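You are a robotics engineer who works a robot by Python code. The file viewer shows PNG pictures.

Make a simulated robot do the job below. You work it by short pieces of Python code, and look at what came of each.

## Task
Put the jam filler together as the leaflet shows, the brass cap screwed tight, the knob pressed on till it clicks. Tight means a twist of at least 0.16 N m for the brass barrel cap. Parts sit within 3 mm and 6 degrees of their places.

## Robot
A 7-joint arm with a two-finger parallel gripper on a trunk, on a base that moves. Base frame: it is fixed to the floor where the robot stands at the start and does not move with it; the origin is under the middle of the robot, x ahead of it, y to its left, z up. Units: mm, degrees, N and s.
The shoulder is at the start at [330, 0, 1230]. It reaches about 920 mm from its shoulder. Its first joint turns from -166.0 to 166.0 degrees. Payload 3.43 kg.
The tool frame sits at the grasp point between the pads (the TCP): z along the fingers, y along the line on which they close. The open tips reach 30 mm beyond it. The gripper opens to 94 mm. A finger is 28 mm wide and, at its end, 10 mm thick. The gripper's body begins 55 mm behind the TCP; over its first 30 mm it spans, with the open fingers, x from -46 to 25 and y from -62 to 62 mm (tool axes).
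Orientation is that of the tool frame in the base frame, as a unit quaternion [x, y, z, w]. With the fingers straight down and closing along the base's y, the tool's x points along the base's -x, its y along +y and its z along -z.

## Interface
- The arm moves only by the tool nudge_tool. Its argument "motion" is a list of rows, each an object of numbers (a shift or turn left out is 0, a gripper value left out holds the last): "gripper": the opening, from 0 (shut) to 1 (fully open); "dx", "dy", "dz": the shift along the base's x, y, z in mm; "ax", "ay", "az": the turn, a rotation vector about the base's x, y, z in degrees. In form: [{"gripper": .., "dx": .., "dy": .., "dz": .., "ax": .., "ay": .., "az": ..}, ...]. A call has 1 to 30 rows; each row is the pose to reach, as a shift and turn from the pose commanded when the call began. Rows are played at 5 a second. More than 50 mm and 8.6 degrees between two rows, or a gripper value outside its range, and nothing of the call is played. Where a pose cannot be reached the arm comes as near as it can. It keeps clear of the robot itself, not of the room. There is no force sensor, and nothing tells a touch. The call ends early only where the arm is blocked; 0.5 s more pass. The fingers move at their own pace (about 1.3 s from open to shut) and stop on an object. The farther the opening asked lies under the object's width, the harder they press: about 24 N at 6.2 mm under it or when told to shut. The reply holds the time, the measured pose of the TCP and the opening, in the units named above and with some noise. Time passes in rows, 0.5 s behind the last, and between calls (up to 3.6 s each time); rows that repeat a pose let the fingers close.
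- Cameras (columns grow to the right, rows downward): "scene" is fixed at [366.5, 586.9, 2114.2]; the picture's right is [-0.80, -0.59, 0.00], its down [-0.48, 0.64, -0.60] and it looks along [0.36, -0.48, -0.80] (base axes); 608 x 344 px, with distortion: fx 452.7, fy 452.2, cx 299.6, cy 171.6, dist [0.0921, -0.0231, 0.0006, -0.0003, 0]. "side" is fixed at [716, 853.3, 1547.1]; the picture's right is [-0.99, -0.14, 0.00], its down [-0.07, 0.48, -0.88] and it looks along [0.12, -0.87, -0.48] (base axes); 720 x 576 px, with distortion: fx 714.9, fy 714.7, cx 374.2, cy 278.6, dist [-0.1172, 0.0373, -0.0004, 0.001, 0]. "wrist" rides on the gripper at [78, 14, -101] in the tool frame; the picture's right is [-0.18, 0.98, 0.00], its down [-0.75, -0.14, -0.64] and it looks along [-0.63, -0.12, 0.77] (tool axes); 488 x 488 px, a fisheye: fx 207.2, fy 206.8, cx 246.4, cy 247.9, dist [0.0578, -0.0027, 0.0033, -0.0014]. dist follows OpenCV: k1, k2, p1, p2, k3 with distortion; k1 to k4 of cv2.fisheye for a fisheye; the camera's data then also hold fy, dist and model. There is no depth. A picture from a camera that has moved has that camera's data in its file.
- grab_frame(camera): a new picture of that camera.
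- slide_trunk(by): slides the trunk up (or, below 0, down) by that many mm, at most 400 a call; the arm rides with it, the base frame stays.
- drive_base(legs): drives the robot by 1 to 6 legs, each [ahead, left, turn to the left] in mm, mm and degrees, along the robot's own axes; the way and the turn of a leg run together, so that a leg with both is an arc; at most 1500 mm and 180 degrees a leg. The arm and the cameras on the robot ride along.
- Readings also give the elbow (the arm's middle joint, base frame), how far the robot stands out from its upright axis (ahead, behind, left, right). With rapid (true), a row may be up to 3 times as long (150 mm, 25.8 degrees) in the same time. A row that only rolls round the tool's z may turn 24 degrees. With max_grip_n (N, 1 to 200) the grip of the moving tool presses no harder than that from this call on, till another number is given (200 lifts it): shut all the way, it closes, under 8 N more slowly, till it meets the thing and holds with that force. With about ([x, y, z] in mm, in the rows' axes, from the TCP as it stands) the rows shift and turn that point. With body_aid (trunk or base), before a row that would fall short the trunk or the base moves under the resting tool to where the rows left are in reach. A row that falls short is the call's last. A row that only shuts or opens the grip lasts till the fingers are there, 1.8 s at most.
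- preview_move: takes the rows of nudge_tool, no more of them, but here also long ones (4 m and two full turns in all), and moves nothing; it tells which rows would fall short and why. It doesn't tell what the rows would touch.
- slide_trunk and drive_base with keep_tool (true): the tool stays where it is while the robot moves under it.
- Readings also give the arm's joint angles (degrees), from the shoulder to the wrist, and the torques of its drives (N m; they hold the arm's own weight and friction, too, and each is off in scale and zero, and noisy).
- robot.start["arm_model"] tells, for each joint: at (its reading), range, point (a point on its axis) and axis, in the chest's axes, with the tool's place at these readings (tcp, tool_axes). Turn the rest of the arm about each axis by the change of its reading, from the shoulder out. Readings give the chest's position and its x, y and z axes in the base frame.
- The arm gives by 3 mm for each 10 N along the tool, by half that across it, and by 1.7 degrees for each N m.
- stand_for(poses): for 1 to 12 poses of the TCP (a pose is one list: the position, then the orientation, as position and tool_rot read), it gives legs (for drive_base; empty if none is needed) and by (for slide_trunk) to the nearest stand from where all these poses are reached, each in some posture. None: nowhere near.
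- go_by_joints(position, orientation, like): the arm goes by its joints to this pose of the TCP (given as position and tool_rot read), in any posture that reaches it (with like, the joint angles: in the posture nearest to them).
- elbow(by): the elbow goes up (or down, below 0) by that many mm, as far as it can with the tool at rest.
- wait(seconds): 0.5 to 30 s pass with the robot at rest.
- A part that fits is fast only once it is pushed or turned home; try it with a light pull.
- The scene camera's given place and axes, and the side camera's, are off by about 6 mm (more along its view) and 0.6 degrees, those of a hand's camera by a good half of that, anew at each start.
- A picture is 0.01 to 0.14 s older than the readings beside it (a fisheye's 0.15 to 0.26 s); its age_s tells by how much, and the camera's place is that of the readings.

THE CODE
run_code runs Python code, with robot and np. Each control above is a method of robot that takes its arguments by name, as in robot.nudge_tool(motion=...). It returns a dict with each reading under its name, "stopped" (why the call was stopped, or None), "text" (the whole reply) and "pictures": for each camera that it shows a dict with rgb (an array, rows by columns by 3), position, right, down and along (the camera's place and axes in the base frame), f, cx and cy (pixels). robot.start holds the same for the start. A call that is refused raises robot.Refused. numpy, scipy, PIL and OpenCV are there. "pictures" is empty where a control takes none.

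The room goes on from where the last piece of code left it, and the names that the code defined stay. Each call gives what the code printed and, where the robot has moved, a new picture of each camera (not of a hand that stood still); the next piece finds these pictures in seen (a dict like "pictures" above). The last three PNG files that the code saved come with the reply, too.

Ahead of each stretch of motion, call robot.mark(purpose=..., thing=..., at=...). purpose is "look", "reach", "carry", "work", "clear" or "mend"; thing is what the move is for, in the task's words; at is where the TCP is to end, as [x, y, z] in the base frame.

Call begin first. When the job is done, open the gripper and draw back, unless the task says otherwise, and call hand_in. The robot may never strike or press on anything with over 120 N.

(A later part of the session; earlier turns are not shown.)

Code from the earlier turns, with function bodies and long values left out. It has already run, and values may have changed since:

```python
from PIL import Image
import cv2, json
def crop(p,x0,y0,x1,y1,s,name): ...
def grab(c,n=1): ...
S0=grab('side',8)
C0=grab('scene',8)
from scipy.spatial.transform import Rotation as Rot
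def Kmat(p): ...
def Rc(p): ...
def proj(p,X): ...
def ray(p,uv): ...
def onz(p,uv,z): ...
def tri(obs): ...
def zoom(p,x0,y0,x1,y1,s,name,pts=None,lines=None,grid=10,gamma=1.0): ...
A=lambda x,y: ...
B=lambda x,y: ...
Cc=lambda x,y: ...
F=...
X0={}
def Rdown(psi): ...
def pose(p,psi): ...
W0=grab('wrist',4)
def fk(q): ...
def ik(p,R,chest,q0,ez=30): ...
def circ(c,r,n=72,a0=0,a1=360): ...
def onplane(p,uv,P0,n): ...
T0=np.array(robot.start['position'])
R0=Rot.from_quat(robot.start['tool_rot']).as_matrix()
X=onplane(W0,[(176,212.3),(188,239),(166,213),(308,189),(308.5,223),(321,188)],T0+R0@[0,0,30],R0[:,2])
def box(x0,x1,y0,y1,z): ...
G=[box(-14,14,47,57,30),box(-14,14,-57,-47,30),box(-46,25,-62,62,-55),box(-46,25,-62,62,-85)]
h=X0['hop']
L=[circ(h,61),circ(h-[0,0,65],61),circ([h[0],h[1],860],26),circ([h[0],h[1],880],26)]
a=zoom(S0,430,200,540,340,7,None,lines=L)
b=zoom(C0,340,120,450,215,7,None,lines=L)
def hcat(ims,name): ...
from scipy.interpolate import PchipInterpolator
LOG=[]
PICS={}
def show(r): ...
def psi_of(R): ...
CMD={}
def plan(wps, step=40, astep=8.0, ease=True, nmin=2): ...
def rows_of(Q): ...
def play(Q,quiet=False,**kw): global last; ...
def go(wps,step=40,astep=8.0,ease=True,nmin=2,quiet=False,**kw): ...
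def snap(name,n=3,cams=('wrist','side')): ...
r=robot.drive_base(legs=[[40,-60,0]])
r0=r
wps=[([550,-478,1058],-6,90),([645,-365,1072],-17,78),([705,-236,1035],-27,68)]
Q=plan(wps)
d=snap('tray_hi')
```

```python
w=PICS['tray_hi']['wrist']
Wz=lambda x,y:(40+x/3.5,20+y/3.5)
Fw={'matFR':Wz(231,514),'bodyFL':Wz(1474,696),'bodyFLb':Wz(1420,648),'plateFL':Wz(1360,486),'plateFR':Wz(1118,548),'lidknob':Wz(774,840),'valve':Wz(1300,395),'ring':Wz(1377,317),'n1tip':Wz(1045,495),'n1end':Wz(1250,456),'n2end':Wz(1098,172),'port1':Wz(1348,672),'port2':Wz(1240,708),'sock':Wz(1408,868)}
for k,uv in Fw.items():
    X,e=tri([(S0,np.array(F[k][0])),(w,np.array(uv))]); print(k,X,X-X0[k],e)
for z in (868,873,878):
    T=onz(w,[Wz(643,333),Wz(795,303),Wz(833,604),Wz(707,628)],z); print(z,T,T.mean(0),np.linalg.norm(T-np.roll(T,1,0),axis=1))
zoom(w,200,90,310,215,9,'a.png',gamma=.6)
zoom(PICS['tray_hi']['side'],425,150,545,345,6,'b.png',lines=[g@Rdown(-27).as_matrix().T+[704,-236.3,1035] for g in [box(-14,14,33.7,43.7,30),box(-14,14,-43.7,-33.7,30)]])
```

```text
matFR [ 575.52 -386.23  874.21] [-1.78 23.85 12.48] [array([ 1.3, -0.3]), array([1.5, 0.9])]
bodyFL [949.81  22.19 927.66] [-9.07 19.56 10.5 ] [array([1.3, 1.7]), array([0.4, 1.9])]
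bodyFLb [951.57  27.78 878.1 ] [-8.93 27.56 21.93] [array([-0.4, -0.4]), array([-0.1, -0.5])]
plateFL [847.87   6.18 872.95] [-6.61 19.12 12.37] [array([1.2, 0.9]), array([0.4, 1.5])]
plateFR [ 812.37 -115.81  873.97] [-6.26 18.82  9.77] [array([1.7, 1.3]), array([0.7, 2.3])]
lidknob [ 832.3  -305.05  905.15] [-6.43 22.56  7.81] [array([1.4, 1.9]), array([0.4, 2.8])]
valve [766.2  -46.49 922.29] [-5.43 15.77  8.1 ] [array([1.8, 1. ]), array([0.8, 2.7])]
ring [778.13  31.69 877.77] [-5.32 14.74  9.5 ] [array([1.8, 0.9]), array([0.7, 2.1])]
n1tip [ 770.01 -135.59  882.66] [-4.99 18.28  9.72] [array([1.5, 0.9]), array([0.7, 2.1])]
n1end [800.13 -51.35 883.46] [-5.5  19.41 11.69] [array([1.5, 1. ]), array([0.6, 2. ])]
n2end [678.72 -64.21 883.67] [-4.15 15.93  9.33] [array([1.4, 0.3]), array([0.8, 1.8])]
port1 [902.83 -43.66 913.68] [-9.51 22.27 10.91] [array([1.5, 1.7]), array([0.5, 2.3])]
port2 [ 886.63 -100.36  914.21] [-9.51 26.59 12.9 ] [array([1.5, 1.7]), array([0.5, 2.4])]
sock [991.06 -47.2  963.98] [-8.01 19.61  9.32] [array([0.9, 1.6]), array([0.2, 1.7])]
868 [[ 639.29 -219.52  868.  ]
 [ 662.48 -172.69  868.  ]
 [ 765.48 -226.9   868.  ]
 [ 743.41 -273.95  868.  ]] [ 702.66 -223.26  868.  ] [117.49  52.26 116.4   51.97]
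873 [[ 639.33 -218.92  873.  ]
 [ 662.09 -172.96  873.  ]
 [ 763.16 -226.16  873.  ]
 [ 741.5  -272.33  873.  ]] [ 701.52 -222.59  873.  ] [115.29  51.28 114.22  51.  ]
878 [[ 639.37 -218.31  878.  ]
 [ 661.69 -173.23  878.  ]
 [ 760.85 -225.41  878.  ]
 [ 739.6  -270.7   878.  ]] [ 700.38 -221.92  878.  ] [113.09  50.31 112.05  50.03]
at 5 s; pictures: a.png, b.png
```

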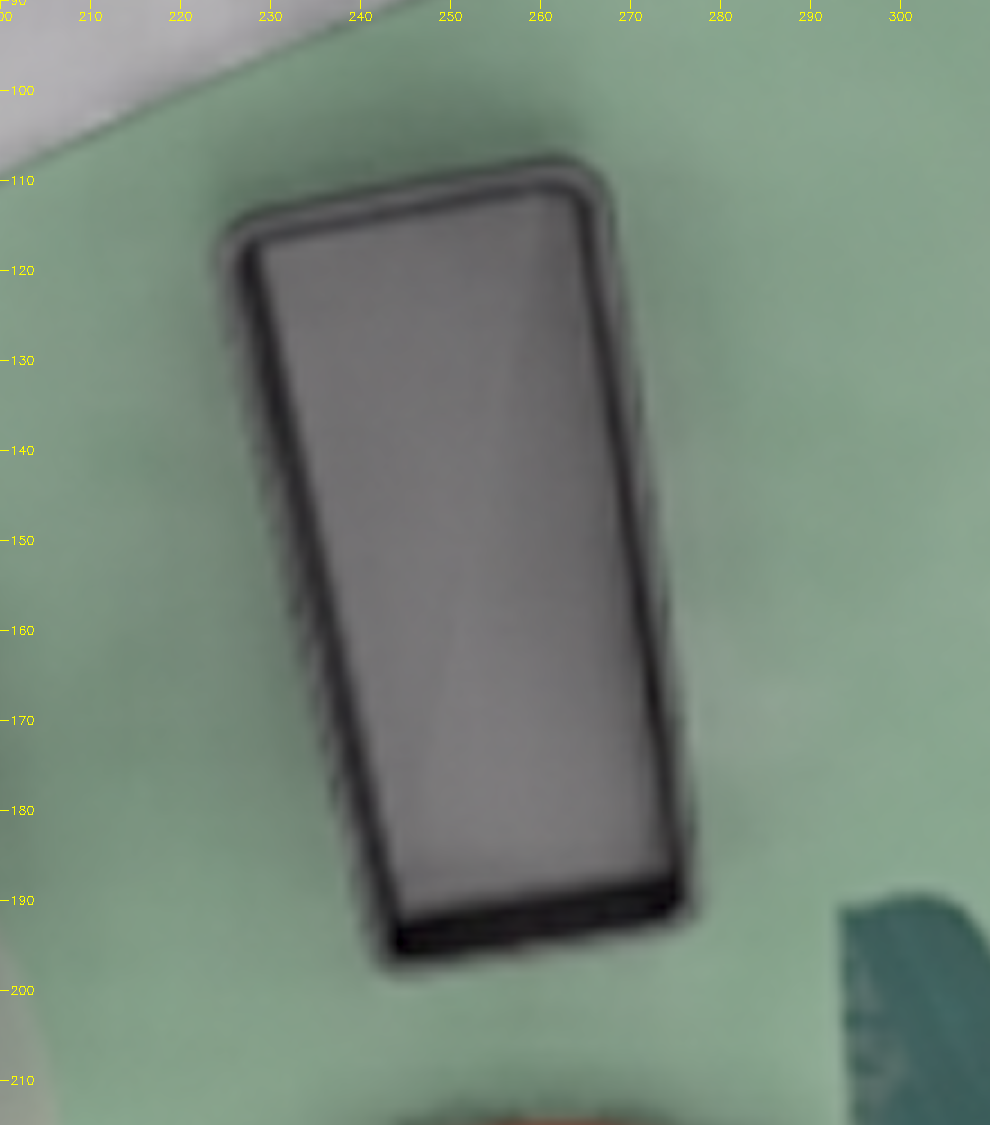

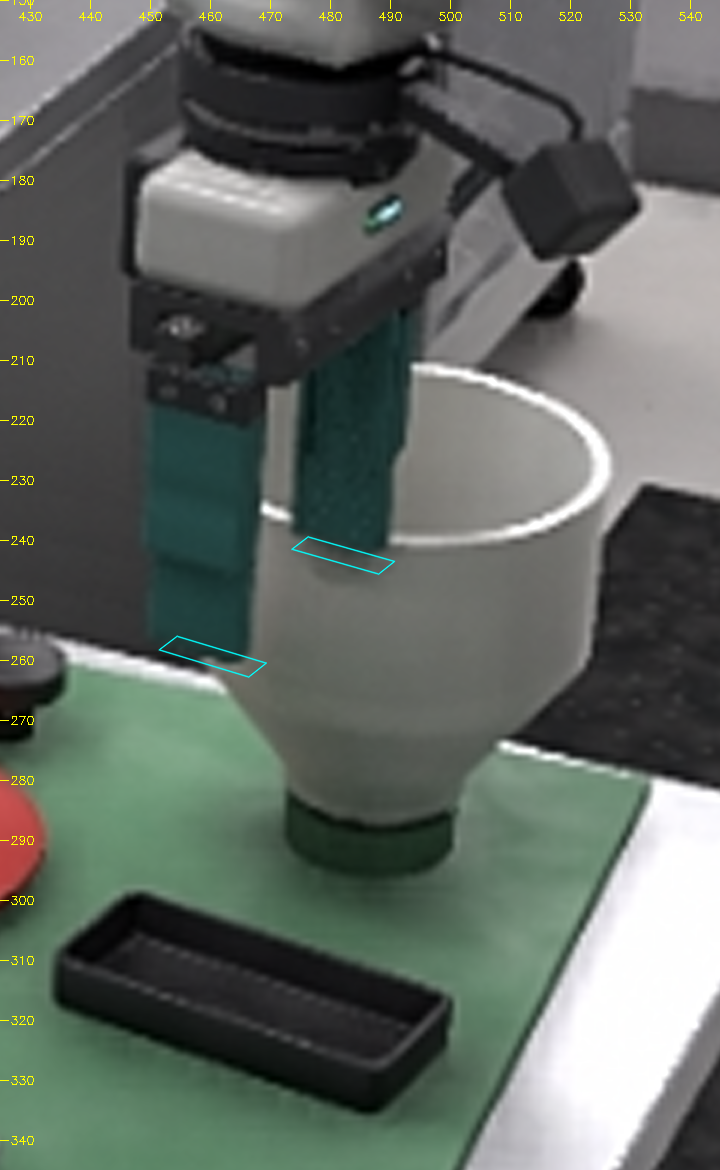

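```python
def tool_of_cam(p):
    # tool pose implied by the given wrist camera pose and the nominal mount
    Rt=Rc(p).T@RCT; return p['position']-Rt@TCT,Rt
RCT=Rc(W0)@R0   # rows: camera axes in tool axes
for k in PICS:
    r=PICS[k]['r']; p=PICS[k]['wrist']; Rt=Rc(p).T@RCT
    print(k,Rt.T@(p['position']-r['position']),np.degrees(Rot.from_matrix(Rt@Rot.from_quat(r['tool_rot']).as_matrix().T).as_rotvec()))
print(np.round(RCT,4).tolist())
a=zoom(W0,150,195,205,265,12,None,gamma=.6); b=zoom(W0,295,175,350,245,12,None,gamma=.6); hcat([a,b],'a.png')
a=zoom(w,165,195,220,265,12,None,gamma=.6); b=zoom(w,280,175,335,245,12,None,gamma=.6); hcat([a,b],'b.png')
hcat([zoom(S0,578,190,618,240,12,None,gamma=.6),zoom(PICS['p1']['side'],555,180,595,230,12,None,gamma=.6),zoom(PICS['tray_hi']['side'],445,220,497,270,12,None,gamma=.6)],'c.png')
```

```text
p1 [  77.45   15.84 -101.8 ] [ 0.05 -0.01  0.12]
p0 [  77.4   15.2 -101.5] [0. 0. 0.]
tray_hi [  77.49   16.05 -100.68] [-0.17 -0.14  0.12]
[[-0.185, 0.9827, -0.0001], [-0.7541, -0.142, -0.6413], [-0.6302, -0.1186, 0.7673]]
at 5 s; pictures: a.png, b.png, c.png
```

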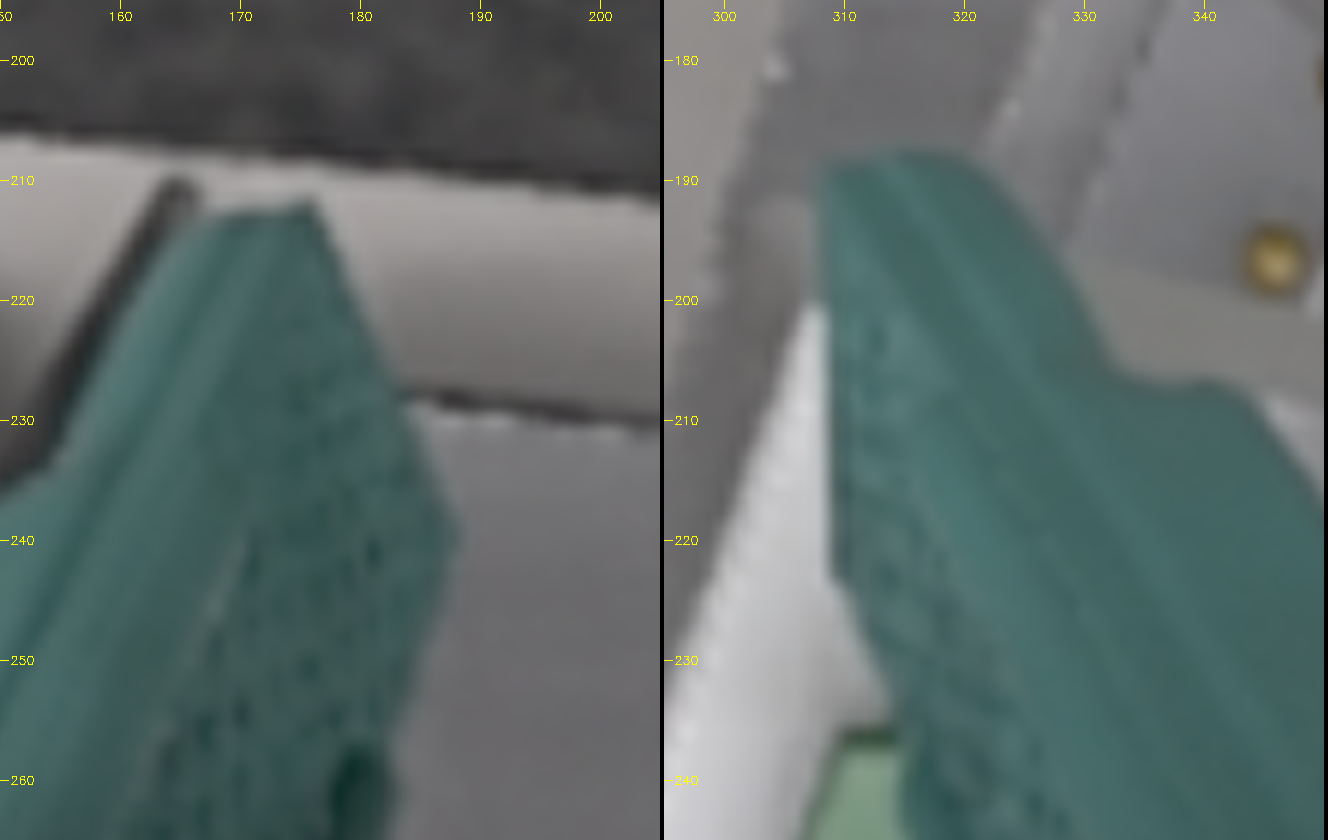

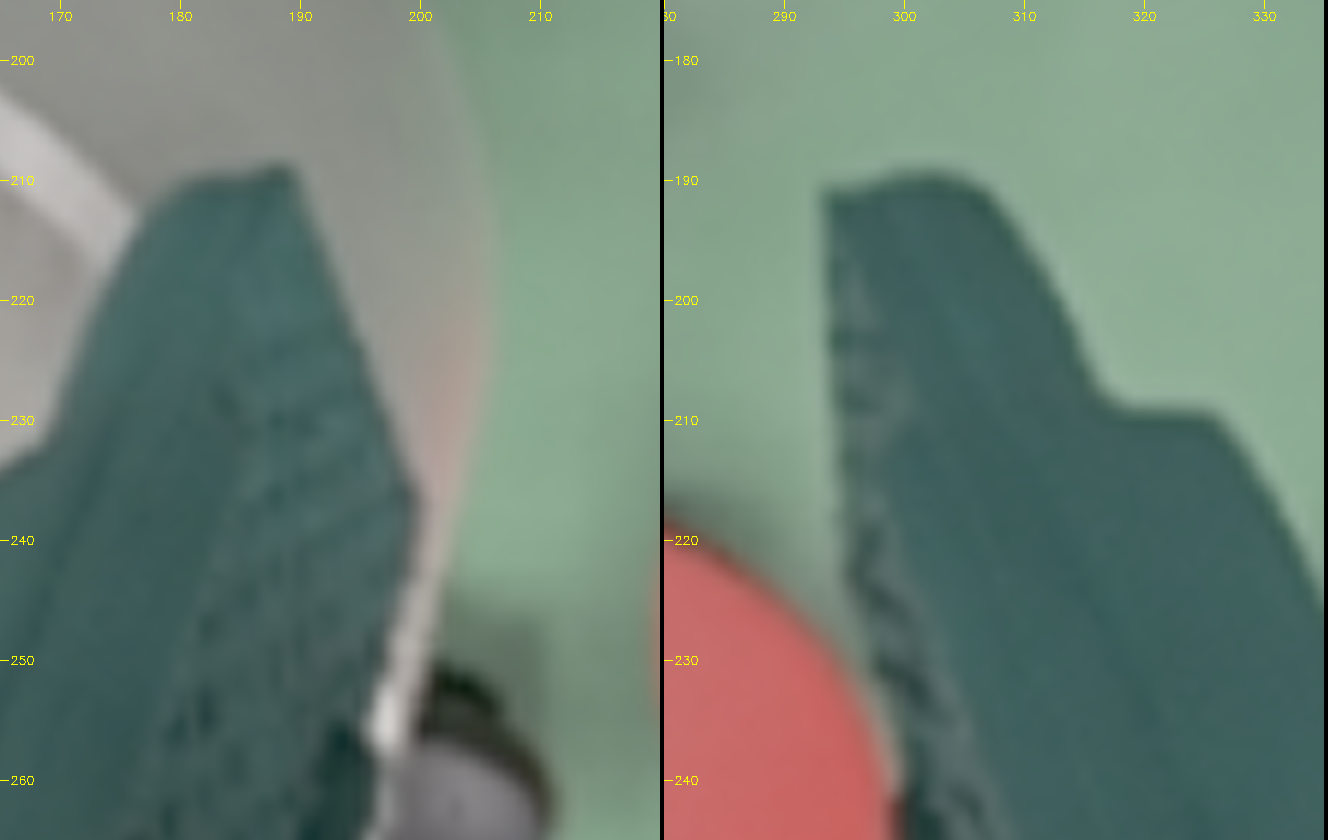

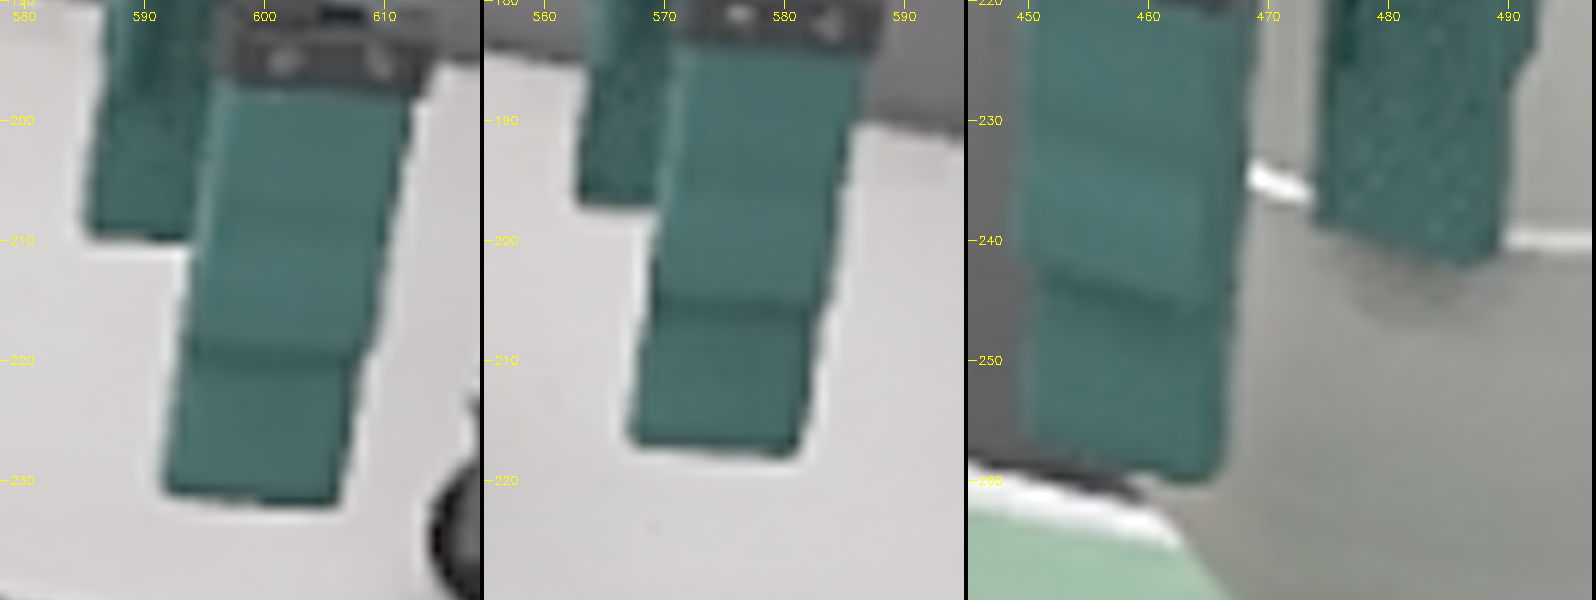

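```python
TCT=np.array([77.5,15.0,-101.3])
PAR={}
def addp(n,val,sig=1e3,force=False):
    if n in PAR and not force: return
    val=np.atleast_1d(np.array(val,float)); PAR[n]=dict(v=val.copy(),p=val.copy(),s=np.ones(len(val))*np.array(sig,float))
addp('side',np.zeros(6),[6,6,9,.5,.5,.5]); addp('scene',np.zeros(6),[6,6,9,.5,.5,.5]); addp('wrist',np.zeros(6),[2.5,2.5,3.5,.3,.3,.3])
addp('fing',[14,0,30,0,0],[.4,.8,.6,.6,.8]) # half width, pad inset, tip z, dx, dy
def V(): return {k:x['v'] for k,x in PAR.items()}
def toolpose(key,v=None):
    v=v or V(); t,R=tool_of_cam(PICS[key]['wrist'])
    e=v.get('e_'+key)
    if e is not None: t=t+e[:3]; R=Rot.from_rotvec(np.radians(e[3:])).as_matrix()@R
    return t,R
def cam(key,c,v=None):
    v=v or V(); p=dict(PICS[key][c]); e=v[c]; R=Rc(p); o=np.array(p['position'],float)
    if c=='wrist':
        t,Rt=toolpose(key,v); R=RCT@Rt.T; o=t+Rt@TCT
    o=o+e[:3]@R; R=Rot.from_rotvec(np.radians(e[3:])).as_matrix().T@R
    p.update(position=o,right=R[0],down=R[1],along=R[2]); return p
def fingpt(key,sx,sy,v,dy=0,dz=0):
    t,R=toolpose(key,v); f=v['fing']; g=PICS[key]['r']['finger_gap']
    return t+R@np.array([sx*f[0]+f[3],sy*(g/2+f[1]+dy)+f[4],f[2]+dz])
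POBS=[]  # key, cam, fn(v)->xyz, uv, sigma
def pobs(key,c,fn,uv,s=.5,tag=None):
    if isinstance(fn,str): nm=fn; tag=tag or nm; fn=lambda v,nm=nm:v[nm]
    POBS.append((key,c,fn,np.array(uv,float),s,tag))
EOBS={}
def solve(free=None,keys=None,verbose=True,loss='soft_l1'):
    names=[n for n in PAR if free is None or n in free]; sz=[len(PAR[n]['v']) for n in names]; off=np.r_[0,np.cumsum(sz)]
    base=V()
    def unpack(x):
        v=dict(base); v.update({n:x[off[i]:off[i+1]] for i,n in enumerate(names)}); return v
    items=[('p',o) for o in POBS if keys is None or o[0] in keys]+[('e',o) for k,o in EOBS.items() if keys is None or k[0] in keys]
    class Spy(dict):
        def __getitem__(s,k): s.used.add(k); return dict.__getitem__(s,k)
        def get(s,k,d=None): s.used.add(k); return dict.get(s,k,d)
    def res1(it,v,cc):
        kind,o=it
        kc=(o[0],o[1]) if kind=='p' else (o['key'],o['c'])
        if kc not in cc: cc[kc]=cam(kc[0],kc[1],v)
        p=cc[kc]
        if kind=='p': return (proj(p,o[2](v))[0]-o[3])/o[4]
        return ((proj(p,o['fn'](v,p['position'])[o['idx']])-o['uv'])*o['n']).sum(1)/o['s']
    deps=[]
    for it in items:
        s=Spy(base); s.used=set(); res1(it,s,{}); deps.append(s.used&set(names))
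    items=[it for it,d in zip(items,deps) if d]; deps=[d for d in deps if d]
    x=np.concatenate([PAR[n]['v'] for n in names]); pr=np.concatenate([PAR[n]['p'] for n in names]); sg=np.concatenate([PAR[n]['s'] for n in names])
    for itn in range(12):
        v=unpack(x); cc={}; rs=[res1(it,v,cc) for it in items]; ro=np.r_[0,np.cumsum([len(r) for r in rs])]; r=np.concatenate(rs); J=np.zeros((len(r),len(x)))
        for i,n in enumerate(names):
            js=[j for j,d in enumerate(deps) if n in d]
            for k in range(off[i],off[i+1]):
                x2=x.copy(); x2[k]+=1e-3; v2=unpack(x2); c2={} if (n in('side','scene','wrist') or n.startswith('e_')) else cc
                for j in js: J[ro[j]:ro[j+1],k]=(res1(items[j],v2,c2)-rs[j])/1e-3
        sc=np.concatenate([np.full(len(q),1.5 if it[0]=='p' else 0.35/it[1]['s']) for q,it in zip(rs,items)])
        wt=1/np.sqrt(1+(r/sc)**2) if itn<2 else 1/(1+(r/sc/1.3)**2)
        Hh=J.T@(J*wt[:,None])+np.diag(1/sg**2); dx=-np.linalg.solve(Hh,J.T@(wt*r)+(x-pr)/sg**2); x=x+dx
        if itn>2 and abs(dx).max()<.01: break
    sd=np.sqrt(np.diag(np.linalg.inv(Hh)))
    for i,n in enumerate(names):
        PAR[n]['v']=x[off[i]:off[i+1]].copy(); PAR[n]['sd']=sd[off[i]:off[i+1]]
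        if verbose is True or (verbose and n in verbose): print(n,PAR[n]['v'],'+-',PAR[n]['sd'])
    return [(it,r) for it,r in zip(items,rs)]
for k,(a,b) in F.items():
    if k in('bodyFLb','trayBR','trayBL','trayFL','trayFR','n1','n2'): continue
    addp(k,X0[k]); pobs('p0','side',k,a,.6); pobs('p0','scene',k,b,.6)
    if k in Fw: pobs('tray_hi','wrist',k,Fw[k],.8)
def fo(key,c,sx,sy,uv,s=.4,dy=0): pobs(key,c,lambda v:fingpt(key,sx,sy,v,dy),uv,s,'fing')
Z=lambda x0,y0,s,dx=0:(lambda x,y:(x0+(x-dx)/s,y0+y/s))
z=Z(150,195,12); fo('p0','wrist',1,-1,z(314,200)); fo('p0','wrist',-1,-1,z(461,525))
z=Z(295,175,12,664); fo('p0','wrist',1,1,z(818,160)); fo('p0','wrist',-1,1,z(830,578))
z=Z(165,195,12); fo('tray_hi','wrist',1,-1,z(294,161)); fo('tray_hi','wrist',-1,-1,z(421,497))
z=Z(280,175,12,664); fo('tray_hi','wrist',1,1,z(821,186)); fo('tray_hi','wrist',-1,1,z(846,570),.7)
z=Z(578,190,12); fo('p0','side',-1,-1,z(82,240)); fo('p0','side',-1,1,z(160,493),.6,8); fo('p0','side',1,1,z(339,507),.6,8)
z=Z(555,180,12,484); fo('p1','side',-1,-1,z(574,207)); fo('p1','side',-1,1,z(626,447),.6,8); fo('p1','side',1,1,z(800,459),.6,8)
z=Z(445,220,12,968); fo('tray_hi','side',-1,-1,z(1310,226)); fo('tray_hi','side',1,-1,z(1478,270),.7); fo('tray_hi','side',1,1,z(1203,488),.7,8)
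for k in PICS: addp('e_'+k,np.zeros(6),[.3,.3,.3,.06,.06,.06])
out=solve()
for (kind,o),r in out:
    if abs(r).max()>1.3: print(o[0],o[1],o[5],r*o[4])
```

```text
side [-2.07  2.3   0.2  -0.1   0.21  0.11] +- [3.14 3.62 4.87 0.18 0.15 0.16]
scene [-1.5   2.64 -5.68 -0.41 -0.18  0.06] +- [5.03 5.15 5.84 0.2  0.2  0.17]
wrist [ 1.31  0.19  0.02 -0.21  0.06  0.21] +- [0.96 0.87 1.28 0.25 0.23 0.14]
fing [13.45  1.61 29.99  0.02 -0.38] +- [0.16 0.37 0.59 0.59 0.73]
matFL [718.29 108.68 869.71] +- [1.47 3.5  3.5 ]
matBL [1081.89    4.93  866.72] +- [2.91 4.27 4.08]
matFR [ 573.48 -391.04  865.48] +- [1.26 3.19 2.77]
matBR [ 938.54 -499.    865.58] +- [2.46 6.61 4.52]
bodyFL [950.15  23.55 927.13] +- [1.72 2.06 1.91]
bodyBL [1059.9    -2.45  930.98] +- [2.7  4.16 3.61]
bodyFR [ 890.46 -183.08  926.99] +- [1.81 4.24 3.23]
barrel [ 956.91 -161.4   993.61] +- [2.07 4.18 3.01]
sock [990.4  -46.01 963.44] +- [1.84 1.92 1.86]
plateFL [848.25   8.25 871.55] +- [1.49 1.95 1.87]
plateFR [ 812.82 -113.99  872.14] +- [1.38 1.62 1.77]
cap [ 953.32 -297.89  887.86] +- [2.26 5.11 3.85]
rodtip [ 890.97 -390.85  985.31] +- [1.95 5.22 3.27]
knob [ 784.4  -389.04  897.87] +- [1.58 5.26 3.56]
lidknob [ 831.76 -303.52  904.16] +- [1.57 2.05 2.07]
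hop [ 666.27 -339.34 1003.12] +- [1.2  4.44 2.66]
valve [766.83 -44.01 920.33] +- [1.22 1.63 1.52]
ring [778.99  34.58 876.  ] +- [1.34 1.94 1.78]
n1tip [ 770.33 -133.73  880.28] +- [1.26 1.5  1.69]
n1end [800.52 -49.32 881.65] +- [1.34 1.71 1.7 ]
n2end [679.21 -61.49 880.69] +- [1.15 1.54 1.6 ]
port1 [903.3  -42.33 912.95] +- [1.59 1.84 1.79]
port2 [886.65 -99.29 913.38] +- [1.55 1.7  1.74]
leafTL [1315.08   73.42 1125.72] +- [4.28 4.31 3.33]
leafTR [1174.51 -321.35 1124.66] +- [3.43 5.3  3.32]
leafBL [1177.06  122.25  861.69] +- [3.67 4.29 4.54]
e_p1 [ 0.02  0.03 -0.08  0.   -0.   -0.  ] +- [0.28 0.3  0.29 0.06 0.06 0.06]
e_p0 [ 0.02 -0.05  0.1   0.   -0.    0.  ] +- [0.28 0.3  0.29 0.06 0.06 0.06]
e_tray_hi [-0.05  0.01 -0.01 -0.   -0.01 -0.  ] +- [0.29 0.3  0.29 0.06 0.06 0.06]
p0 scene port1 [0.22 1.  ]
p0 scene port2 [-0.28  1.3 ]
p0 wrist fing [ 0.   -2.95]
tray_hi wrist fing [ 2.67 -0.51]
tray_hi wrist fing [3.17 0.19]
tray_hi wrist fing [-3.51  0.34]
tray_hi wrist fing [-3.12  0.15]
p0 side fing [0.31 0.79]
at 5 s; pictures: none, as the robot has not moved
```

```python
w2=grab('wrist',2); print(w2['position'],w2['age_s'],w['position'],w['age_s'],seen['wrist']['position'],seen['wrist']['age_s'])
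print(np.abs(w2['f32']-w['f32']).mean(), np.abs(seen['wrist']['rgb']-w['f32']).mean())
hcat([zoom(w2,165,175,335,265,4.5,None,gamma=.6),zoom(w,165,175,335,265,4.5,None,gamma=.6)],'a.png')
t,R=toolpose('tray_hi'); print(t)
z=Z(165,195,12); z2=Z(280,175,12,664)
print((onplane(cam('tray_hi','wrist'),[z(294,161),z(421,497),z2(821,186)],t+R@[0,0,30],R[:,2])-t)@R)
```

```text
[ 641.4 -187.2 1135.6] 0.18 [ 641.4 -187.2 1135.6] 0.18 [ 641.4 -187.2 1135.6] 0.18
2.0658236 1.7073507
[ 703.64 -235.86 1034.37]
[[ 13.5  -37.87  30.  ]
 [-12.74 -38.25  30.  ]
 [ 13.35  37.46  30.  ]]
at 5 s; pictures: a.png
```

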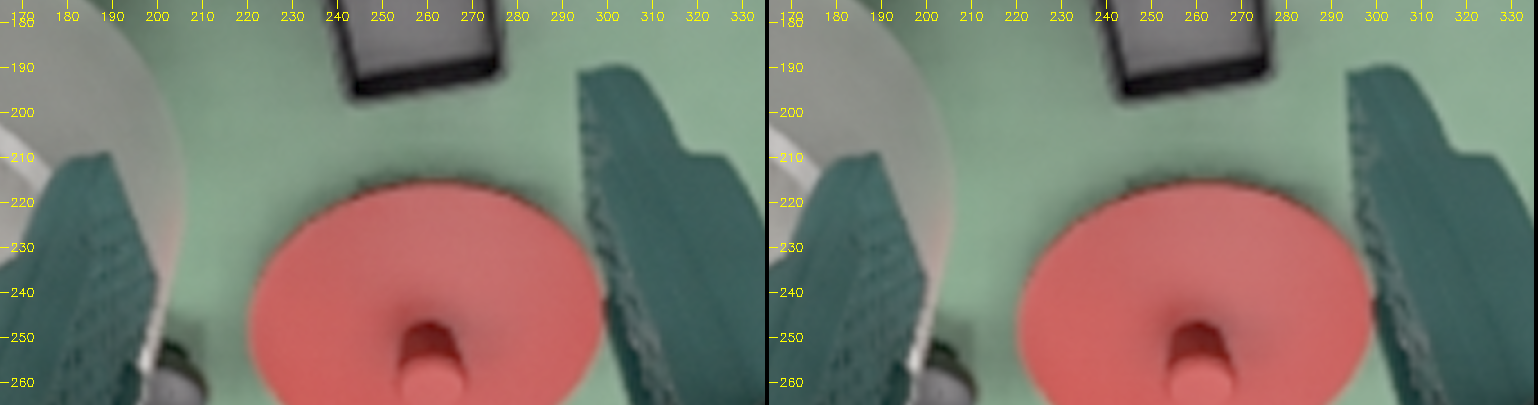

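```python
def settle(s=.5):
    r=robot.wait(seconds=s); LOG.append((np.r_[CMD['p'],CMD['psi'],CMD['g']],{k:v for k,v in r.items() if k!='pictures'})); return r
r=settle(); show(r)
d=snap('tray_hi2'); w2=d['wrist']; print(w2['position'],w2['age_s'],tool_of_cam(w2)[0])
hcat([zoom(w2,165,175,335,265,4.5,None,gamma=.6),zoom(w,165,175,335,265,4.5,None,gamma=.6)],'a.png')
g1=cv2.cvtColor(w['f32'],cv2.COLOR_RGB2GRAY); g2=cv2.cvtColor(w2['f32'],cv2.COLOR_RGB2GRAY)
for (x0,y0,x1,y1) in [(215,100,290,205),(335,60,420,175),(355,160,440,240)]:
    M=np.eye(2,3,dtype=np.float32); cc,M=cv2.findTransformECC(g1[y0:y1,x0:x1],g2[y0:y1,x0:x1],M,cv2.MOTION_TRANSLATION); print(M[:,2])
```

```text
{'stopped': None, 't': 5.0, 'position': [703.1, -236.9, 1035.0], 'tool_rot': [0.234, 0.972, -0.001, 0.0], 'finger_gap': 67.8, 'joint angles': [87.7, 103.0, -94.8, 139.6, 95.0, -77.1, 77.9], 'joint torques': [-0.26, 12.45, 8.8, 0.86, -0.82, -0.04, 0.18], 'elbow': [422.9, -420.0, 1313.1]}
[ 641.4 -187.1 1135.6] 0.19 [ 703.63 -235.95 1034.43]
[0.2  0.04]
[0.61 0.07]
[0.62 0.29]
at 5 s; pictures: scene, wrist, side, a.png
```

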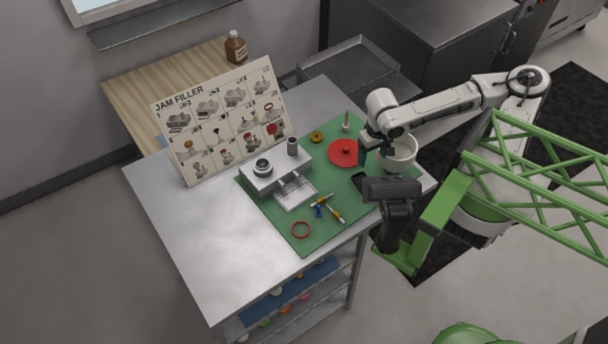

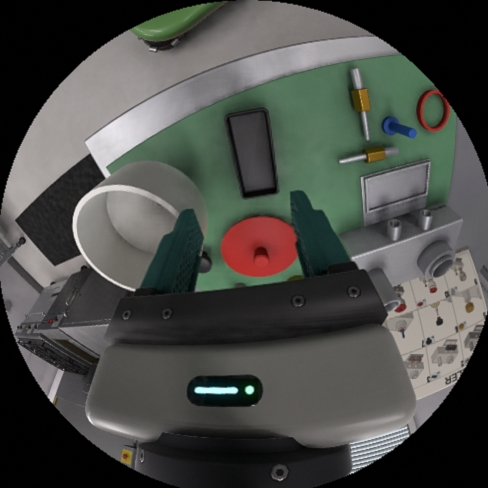

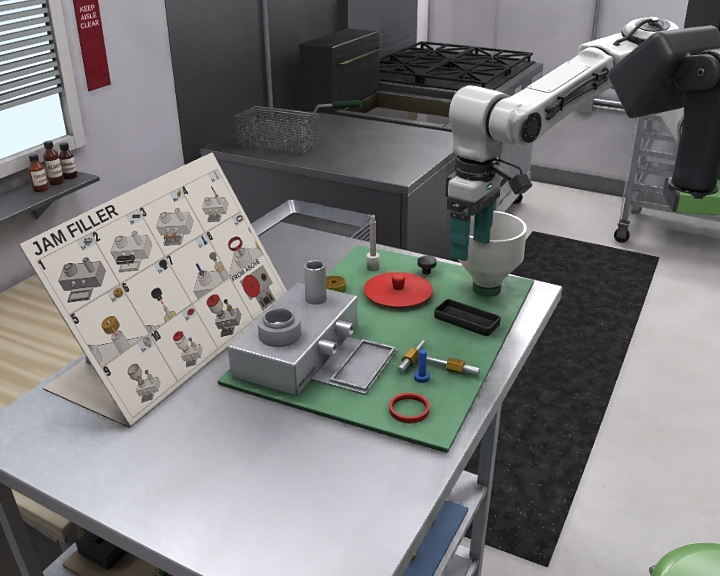

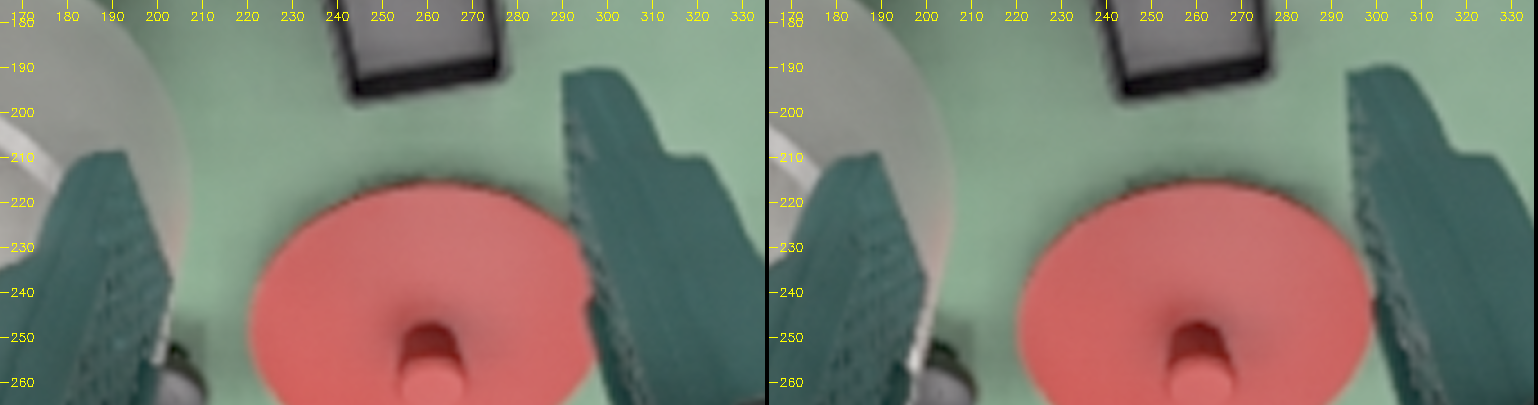

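```python
from scipy.ndimage import map_coordinates, gaussian_filter
def snap(name,n=3,cams=('wrist','side'),wait=True,sig=(.3,.05)):
    if wait: settle()
    d={c:grab(c,n) for c in cams}; d['r']=LOG[-1][1]; d['cmd']=dict(CMD); PICS[name]=d
    addp('e_'+name,np.zeros(6),[sig[0]]*3+[sig[1]]*3,force=True)
    t,R=tool_of_cam(d['wrist']); print('tool by cam',t,'- cmd',t-CMD['p'],'- reading',t-d['r']['position'],'rot',np.degrees(Rot.from_matrix(R@Rdown(CMD['psi']).as_matrix().T).as_rotvec()),'gap',d['r']['finger_gap'])
    return d
addp('e_tray_hi2',np.zeros(6),[.3,.3,.3,.05,.05,.05]); PAR['e_tray_hi']['s']=np.array([1,1,1,.2,.2,.2])
POBS[:]=[o for o in POBS if not(o[0]=='tray_hi' and o[5]=='fing')]
GM=np.zeros((488,488),np.uint8)
cv2.fillPoly(GM,[np.int32([[116,295],[240,283],[366,265],[391,315],[425,410],[420,488],[80,488],[82,400],[100,338]])],1)
yy,xx=np.mgrid[:488,:488]; GM[np.hypot(xx-246.4,yy-247.9)>240]=1
from scipy.spatial import ConvexHull
def occl(key,c):
    im=PICS[key][c]['rgb']; m=np.zeros(im.shape[:2],np.uint8)
    if c=='wrist': m|=GM
    p=cam(key,c); t,R=toolpose(key); g=PICS[key]['r']['finger_gap']/2
    bs=[]
    for s in(-1,1): bs+=[(-14.5,14.5,s*(g+.8),s*(g+11.5),0,31),(-14.5,14.5,s*(g+.8),s*(g+17),-55,8)]
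    if c!='wrist': bs+=[(-46,27,-52,52,-200,-53),(62,94,0,30,-118,-85)]
    for b in bs:
        pts=np.array([[x,y,z] for x in np.linspace(b[0],b[1],3) for y in b[2:4] for z in np.linspace(b[4],b[5],5)])
        q=proj(p,pts@R.T+t); cv2.fillConvexPoly(m,cv2.convexHull(np.int32(np.round(q))),1)
    return cv2.dilate(m,np.ones((3,3),np.uint8))
def grabedges(key,c,name,fn,w=2.0,thr=6,s=.5,sel=None,chan=None,pol=0,mask=True,closed=False,gam=1.0):
    p=cam(key,c); v=V(); X=fn(v,p['position']); q=proj(p,X); tg=np.gradient(q,axis=0); tg/=np.linalg.norm(tg,axis=1)[:,None]+1e-9; n=np.c_[tg[:,1],-tg[:,0]]
    im=PICS[key][c]['f32']; m=occl(key,c) if mask else np.zeros(im.shape[:2],np.uint8)
    ds=np.arange(-w-1,w+1.01,.125); idx=[];uv=[]; lastq=None
    for i in range(len(q)):
        if sel is not None and not sel(X[i],q[i],i): continue
        x,y=q[i]
        if not(4<x<im.shape[1]-5 and 4<y<im.shape[0]-5) or m[int(round(y)),int(round(x))]: continue
        if lastq is not None and np.linalg.norm(q[i]-lastq)<1.2: continue
        lastq=q[i]
        pr=0
        for a in(-.6,0,.6):
            P_=q[i]+ds[:,None]*n[i]+a*tg[i]; x0,y0=int(x)-14,int(y)-14; x0=max(x0,0); y0=max(y0,0); sub=im[y0:y0+29,x0:x0+29]
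            pr=pr+np.stack([map_coordinates(sub[...,k],[P_[:,1]-y0,P_[:,0]-x0],order=3,mode='nearest') for k in range(3)],1)/3
        if gam!=1: pr=255*(np.clip(pr,0,None)/255)**gam
        gr=(pr[8:]-pr[:-8]); dd=ds[4:-4]
        gm=np.linalg.norm(gr,axis=1) if chan is None else gr@np.array(chan,float)
        if chan is not None: gm=gm*pol if pol else abs(gm)
        j=int(np.argmax(np.where(abs(dd)<=w+.3,gm,-1e9)))
        if gm[j]<thr or abs(dd[j])>w+.1: continue
        den=gm[j-1]-2*gm[j]+gm[j+1]; o=dd[j]+(.125*.5*(gm[j-1]-gm[j+1])/den if den<0 else 0)
        idx.append(i); uv.append(q[i]+o*n[i])
    if len(idx)<3: EOBS.pop((key,c,name),None); return 0
    EOBS[(key,c,name)]=dict(key=key,c=c,fn=fn,idx=np.array(idx),uv=np.array(uv),n=n[idx],s=s); return len(idx)
def view(key,c,box_=None,s=None,names=None,extra=None,gamma=.75,dots=True,size=760):
    p=cam(key,c); v=V(); obs=[o for k,o in EOBS.items() if k[0]==key and k[1]==c and(names is None or any(k[2].startswith(a) for a in names))]
    L=[o['fn'](v,p['position']) for o in obs]+(extra or [])
    if box_ is None:
        q=np.vstack([proj(p,l) for l in L]); box_=[int(q[:,0].min())-8,int(q[:,1].min())-8,int(q[:,0].max())+9,int(q[:,1].max())+9]
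    x0,y0,x1,y1=box_; s=s or min(14,size/max(x1-x0,y1-y0))
    c_=zoom(p,x0,y0,x1,y1,s,None,lines=L,gamma=gamma,grid=10 if s>4.5 else 20)
    if dots:
        for o in obs:
            for q in (o['uv']-[x0,y0])*s: cv2.circle(c_,(int(round(q[0]*16)),int(round(q[1]*16))),22,(255,0,255),-1,cv2.LINE_AA,4)
    return c_
def report(out,th=0):
    for (kind,o),r in out:
        if kind=='e':
            nm=[k for k,x in EOBS.items() if x is o][0]; e=r*o['s']
            if abs(np.median(e))>=th or np.median(abs(e))>=th: print(nm,len(e),'med %.2f mad %.2f'%(np.median(e),np.median(abs(e))))
        elif abs(r).max()>2: print(o[0],o[1],o[5],r*o[4])
def fr(x,y,yaw):
    c,s=np.cos(np.radians(yaw)),np.sin(np.radians(yaw)); return lambda P_:np.c_[x+c*P_[:,0]-s*P_[:,1],y+s*P_[:,0]+c*P_[:,1],P_[:,2]]
def seg(a,b,n=40,t0=.04,t1=.96): return np.array(a,float)+np.linspace(t0,t1,n)[:,None]*(np.array(b,float)-a)
def sil(a,b,r,o,side,n=20,r2=None,t0=.08,t1=.92):
    a=np.array(a,float); b=np.array(b,float); ax=(b-a)/np.linalg.norm(b-a); d=o-a; d=d-ax*(d@ax); D=np.linalg.norm(d); d/=D; e=np.cross(ax,d)
    k=r/D; u=k*d+side*np.sqrt(1-k*k)*e; return seg(a+r*u,b+(r2 or r)*u,n,t0,t1)
def facing(cfun,sign,lim=0.1):
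    return cfun
addp('z0',867.); 
addp('mat',[828,-194,-16.2,190,260]); addp('lid',[832,-304,877,62]); addp('hopper',[666,-339,1003,63,58.5]); addp('ringp',[779,34.6,876,27.5,22.5]); addp('tray',[700,-221,-27.5,56,25,885])
def matedge(i):
    def f(v,o):
        m=v['mat']; a,b=m[3],m[4]; z=v['z0'][0]; C=[[-a,-b,z],[-a,b,z],[a,b,z],[a,-b,z]]; return fr(*m[:3])(seg(C[i],C[(i+1)%4],90))
    return f
def trayedge(i):
    def f(v,o):
        m=v['tray']; a,b,z=m[3:6]; C=[[-a,-b,z],[-a,b,z],[a,b,z],[a,-b,z]]; e=.15 if i%2==0 else .07; return fr(*m[:3])(seg(C[i],C[(i+1)%4],40,e,1-e))
    return f
PR={'lid':lambda v,o:circ(v['lid'][:3],v['lid'][3],120),'hopO':lambda v,o:circ(v['hopper'][:3],v['hopper'][3],120),'hopI':lambda v,o:circ(v['hopper'][:3],v['hopper'][4],120),
'ringO':lambda v,o:circ(v['ringp'][:3],v['ringp'][3]),'ringI':lambda v,o:circ(v['ringp'][:3],v['ringp'][4])}
for i in range(4): PR['mat%d'%i]=matedge(i); PR['tray%d'%i]=trayedge(i)
def allp(key,c,names=None): o=cam(key,c)['position']; v=V(); return [f(v,o) for n,f in PR.items() if names is None or any(n.startswith(a) for a in names)]
out=solve(verbose=['side','wrist','fing'])
Image.fromarray(view('tray_hi2','wrist',[60,40,470,310],3.6,extra=allp('tray_hi2','wrist'))).save('a.png')
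Image.fromarray(view('p0','side',[210,200,545,455],4.5,extra=allp('p0','side'))).save('b.png')
```

```text
side [-0.55  4.05  2.17 -0.08  0.18 -0.07] +- [4.05 4.08 5.57 0.19 0.16 0.21]
wrist [ 1.38 -0.5   2.29 -0.01  0.09  0.01] +- [0.98 0.91 1.43 0.27 0.24 0.17]
fing [14.02  0.66 29.88  0.   -0.23] +- [0.2  0.43 0.59 0.59 0.75]
at 5 s; pictures: a.png, b.png
```

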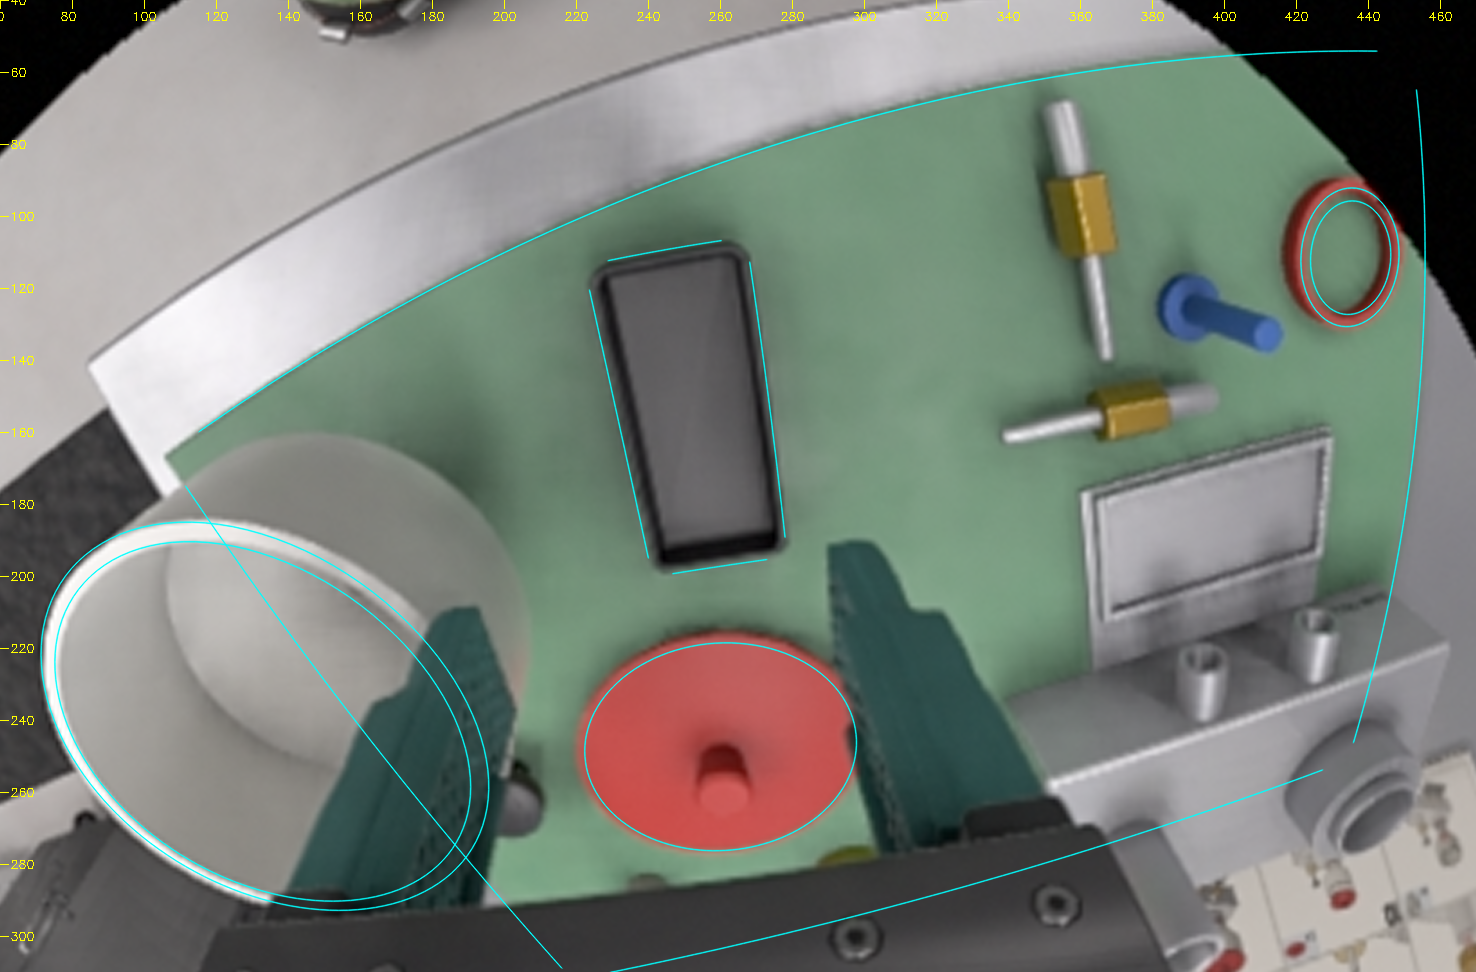

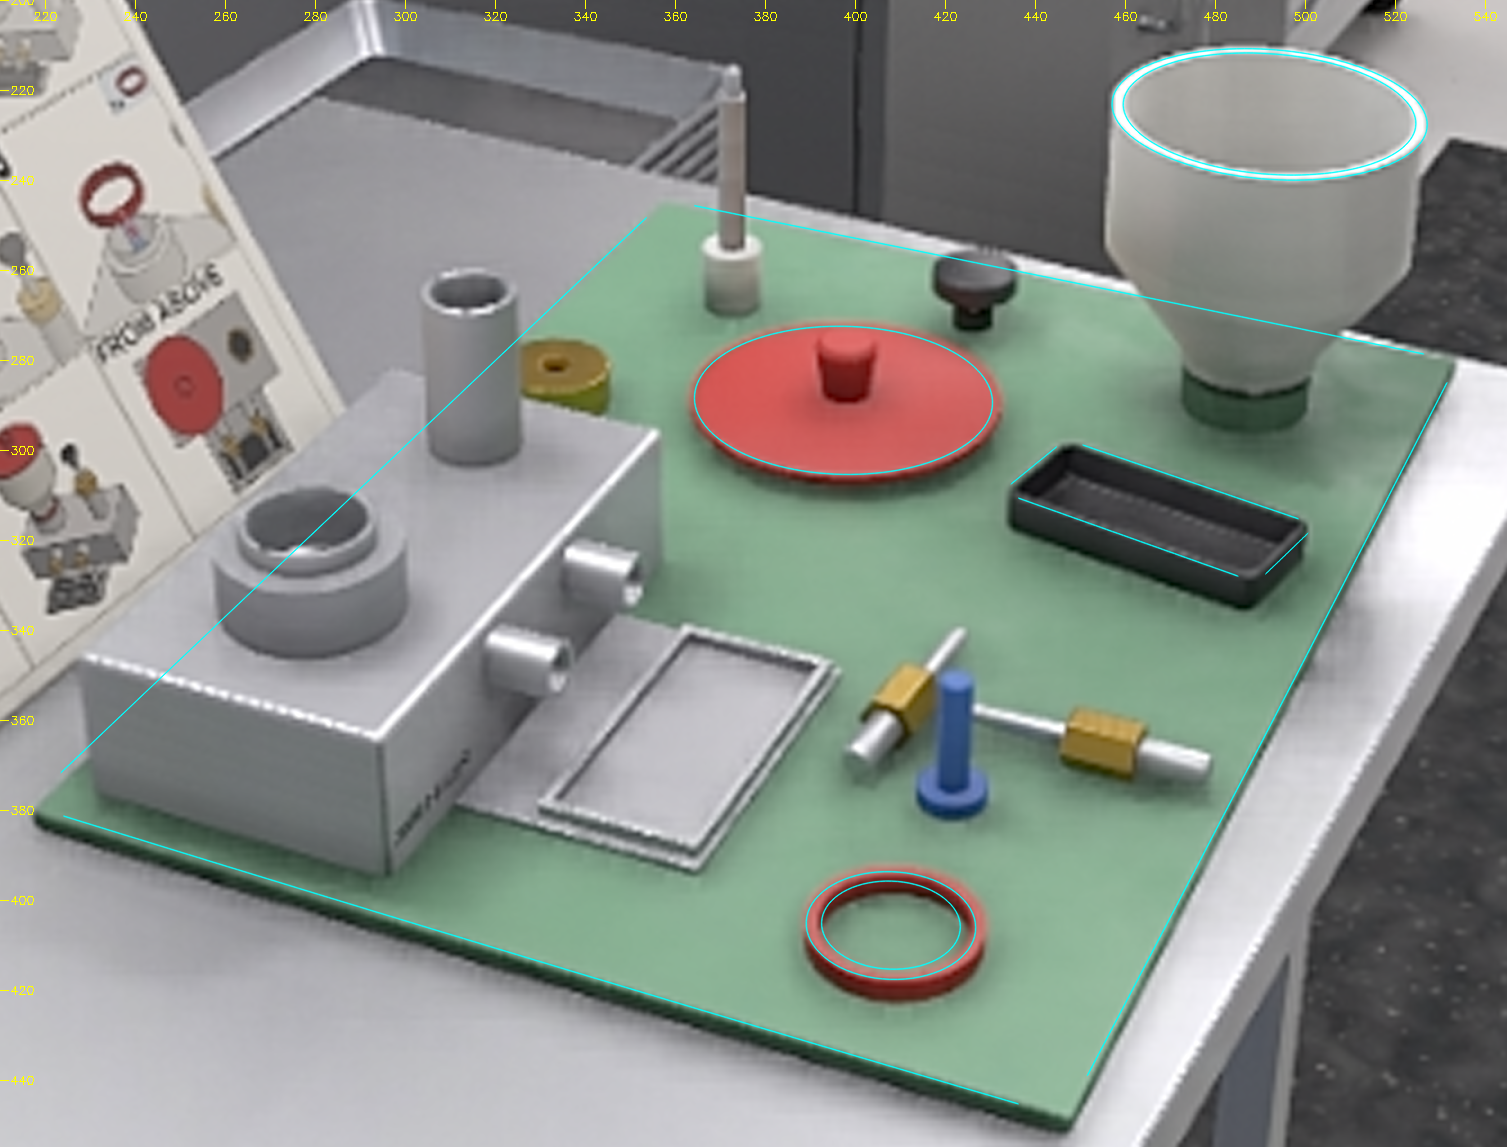

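```python
def plan(wps,step=40,astep=8.0,ease=True,nmin=2):
    Wp=[np.r_[CMD['p'],CMD['psi'],CMD['g']]]
    for w in wps:
        w=list(w)+[None]*(3-len(w))
        Wp.append(np.r_[w[0],Wp[-1][3] if w[1] is None else w[1],Wp[-1][4] if w[2] is None else w[2]])
    Wp=np.array(Wp,float)
    cost=lambda D:np.maximum(np.maximum(np.linalg.norm(D[:,:3],axis=1)/step,abs(D[:,3])/astep),1e-4)
    s0=np.r_[0,np.cumsum(cost(np.diff(Wp,axis=0)))]; tt=np.linspace(0,s0[-1],600)
    Q=PchipInterpolator(s0,Wp)(tt) if len(Wp)>2 else np.linspace(Wp[0],Wp[1],600)
    s=np.r_[0,np.cumsum(cost(np.diff(Q,axis=0)))]; L=s[-1]
    n=max(nmin,int(np.ceil(L+(1.3 if ease and L>2 else 0))))
    v=np.ones(n)
    if ease and L>2: v[0]=.55; v[-1]=.35; v[-2]=.8
    u=np.cumsum(v)/v.sum()*L
    O=np.array([np.interp(u,s,Q[:,k]) for k in range(5)]).T
    O[:,4]=Wp[np.clip(np.searchsorted(s0,np.interp(u,s,tt)-1e-6),1,len(Wp)-1),4]   # the opening is a step per segment
    return O
go([([701,-221,958],-27.4)]); d=snap('tray_lo')
Image.fromarray(view('tray_lo','wrist',[30,30,470,320],3.4,extra=allp('tray_lo','wrist'))).save('a.png')
```

```text
{'stopped': None, 't': 6.6, 'position': [702.5, -216.9, 959.4], 'tool_rot': [0.236, 0.972, 0.001, -0.001], 'finger_gap': 67.9, 'joint angles': [83.9, 95.6, -107.4, 140.0, 80.2, -74.5, 83.7], 'joint torques': [-0.63, 13.27, 8.99, 2.25, -0.82, -0.17, 0.18], 'elbow': [445.1, -425.7, 1259.0]}
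cmd [ 701. -221.  958.] -27.4 err [1.5 4.1 1.4] rot err [0.14 0.08 0.11]
tool by cam [ 703.53 -215.59  958.01] - cmd [2.53 5.41 0.01] - reading [ 1.03  0.91 -0.89] rot [ 0.14 -0.03 -0.14] gap 67.9
at 7 s; pictures: scene, wrist, side, a.png
```

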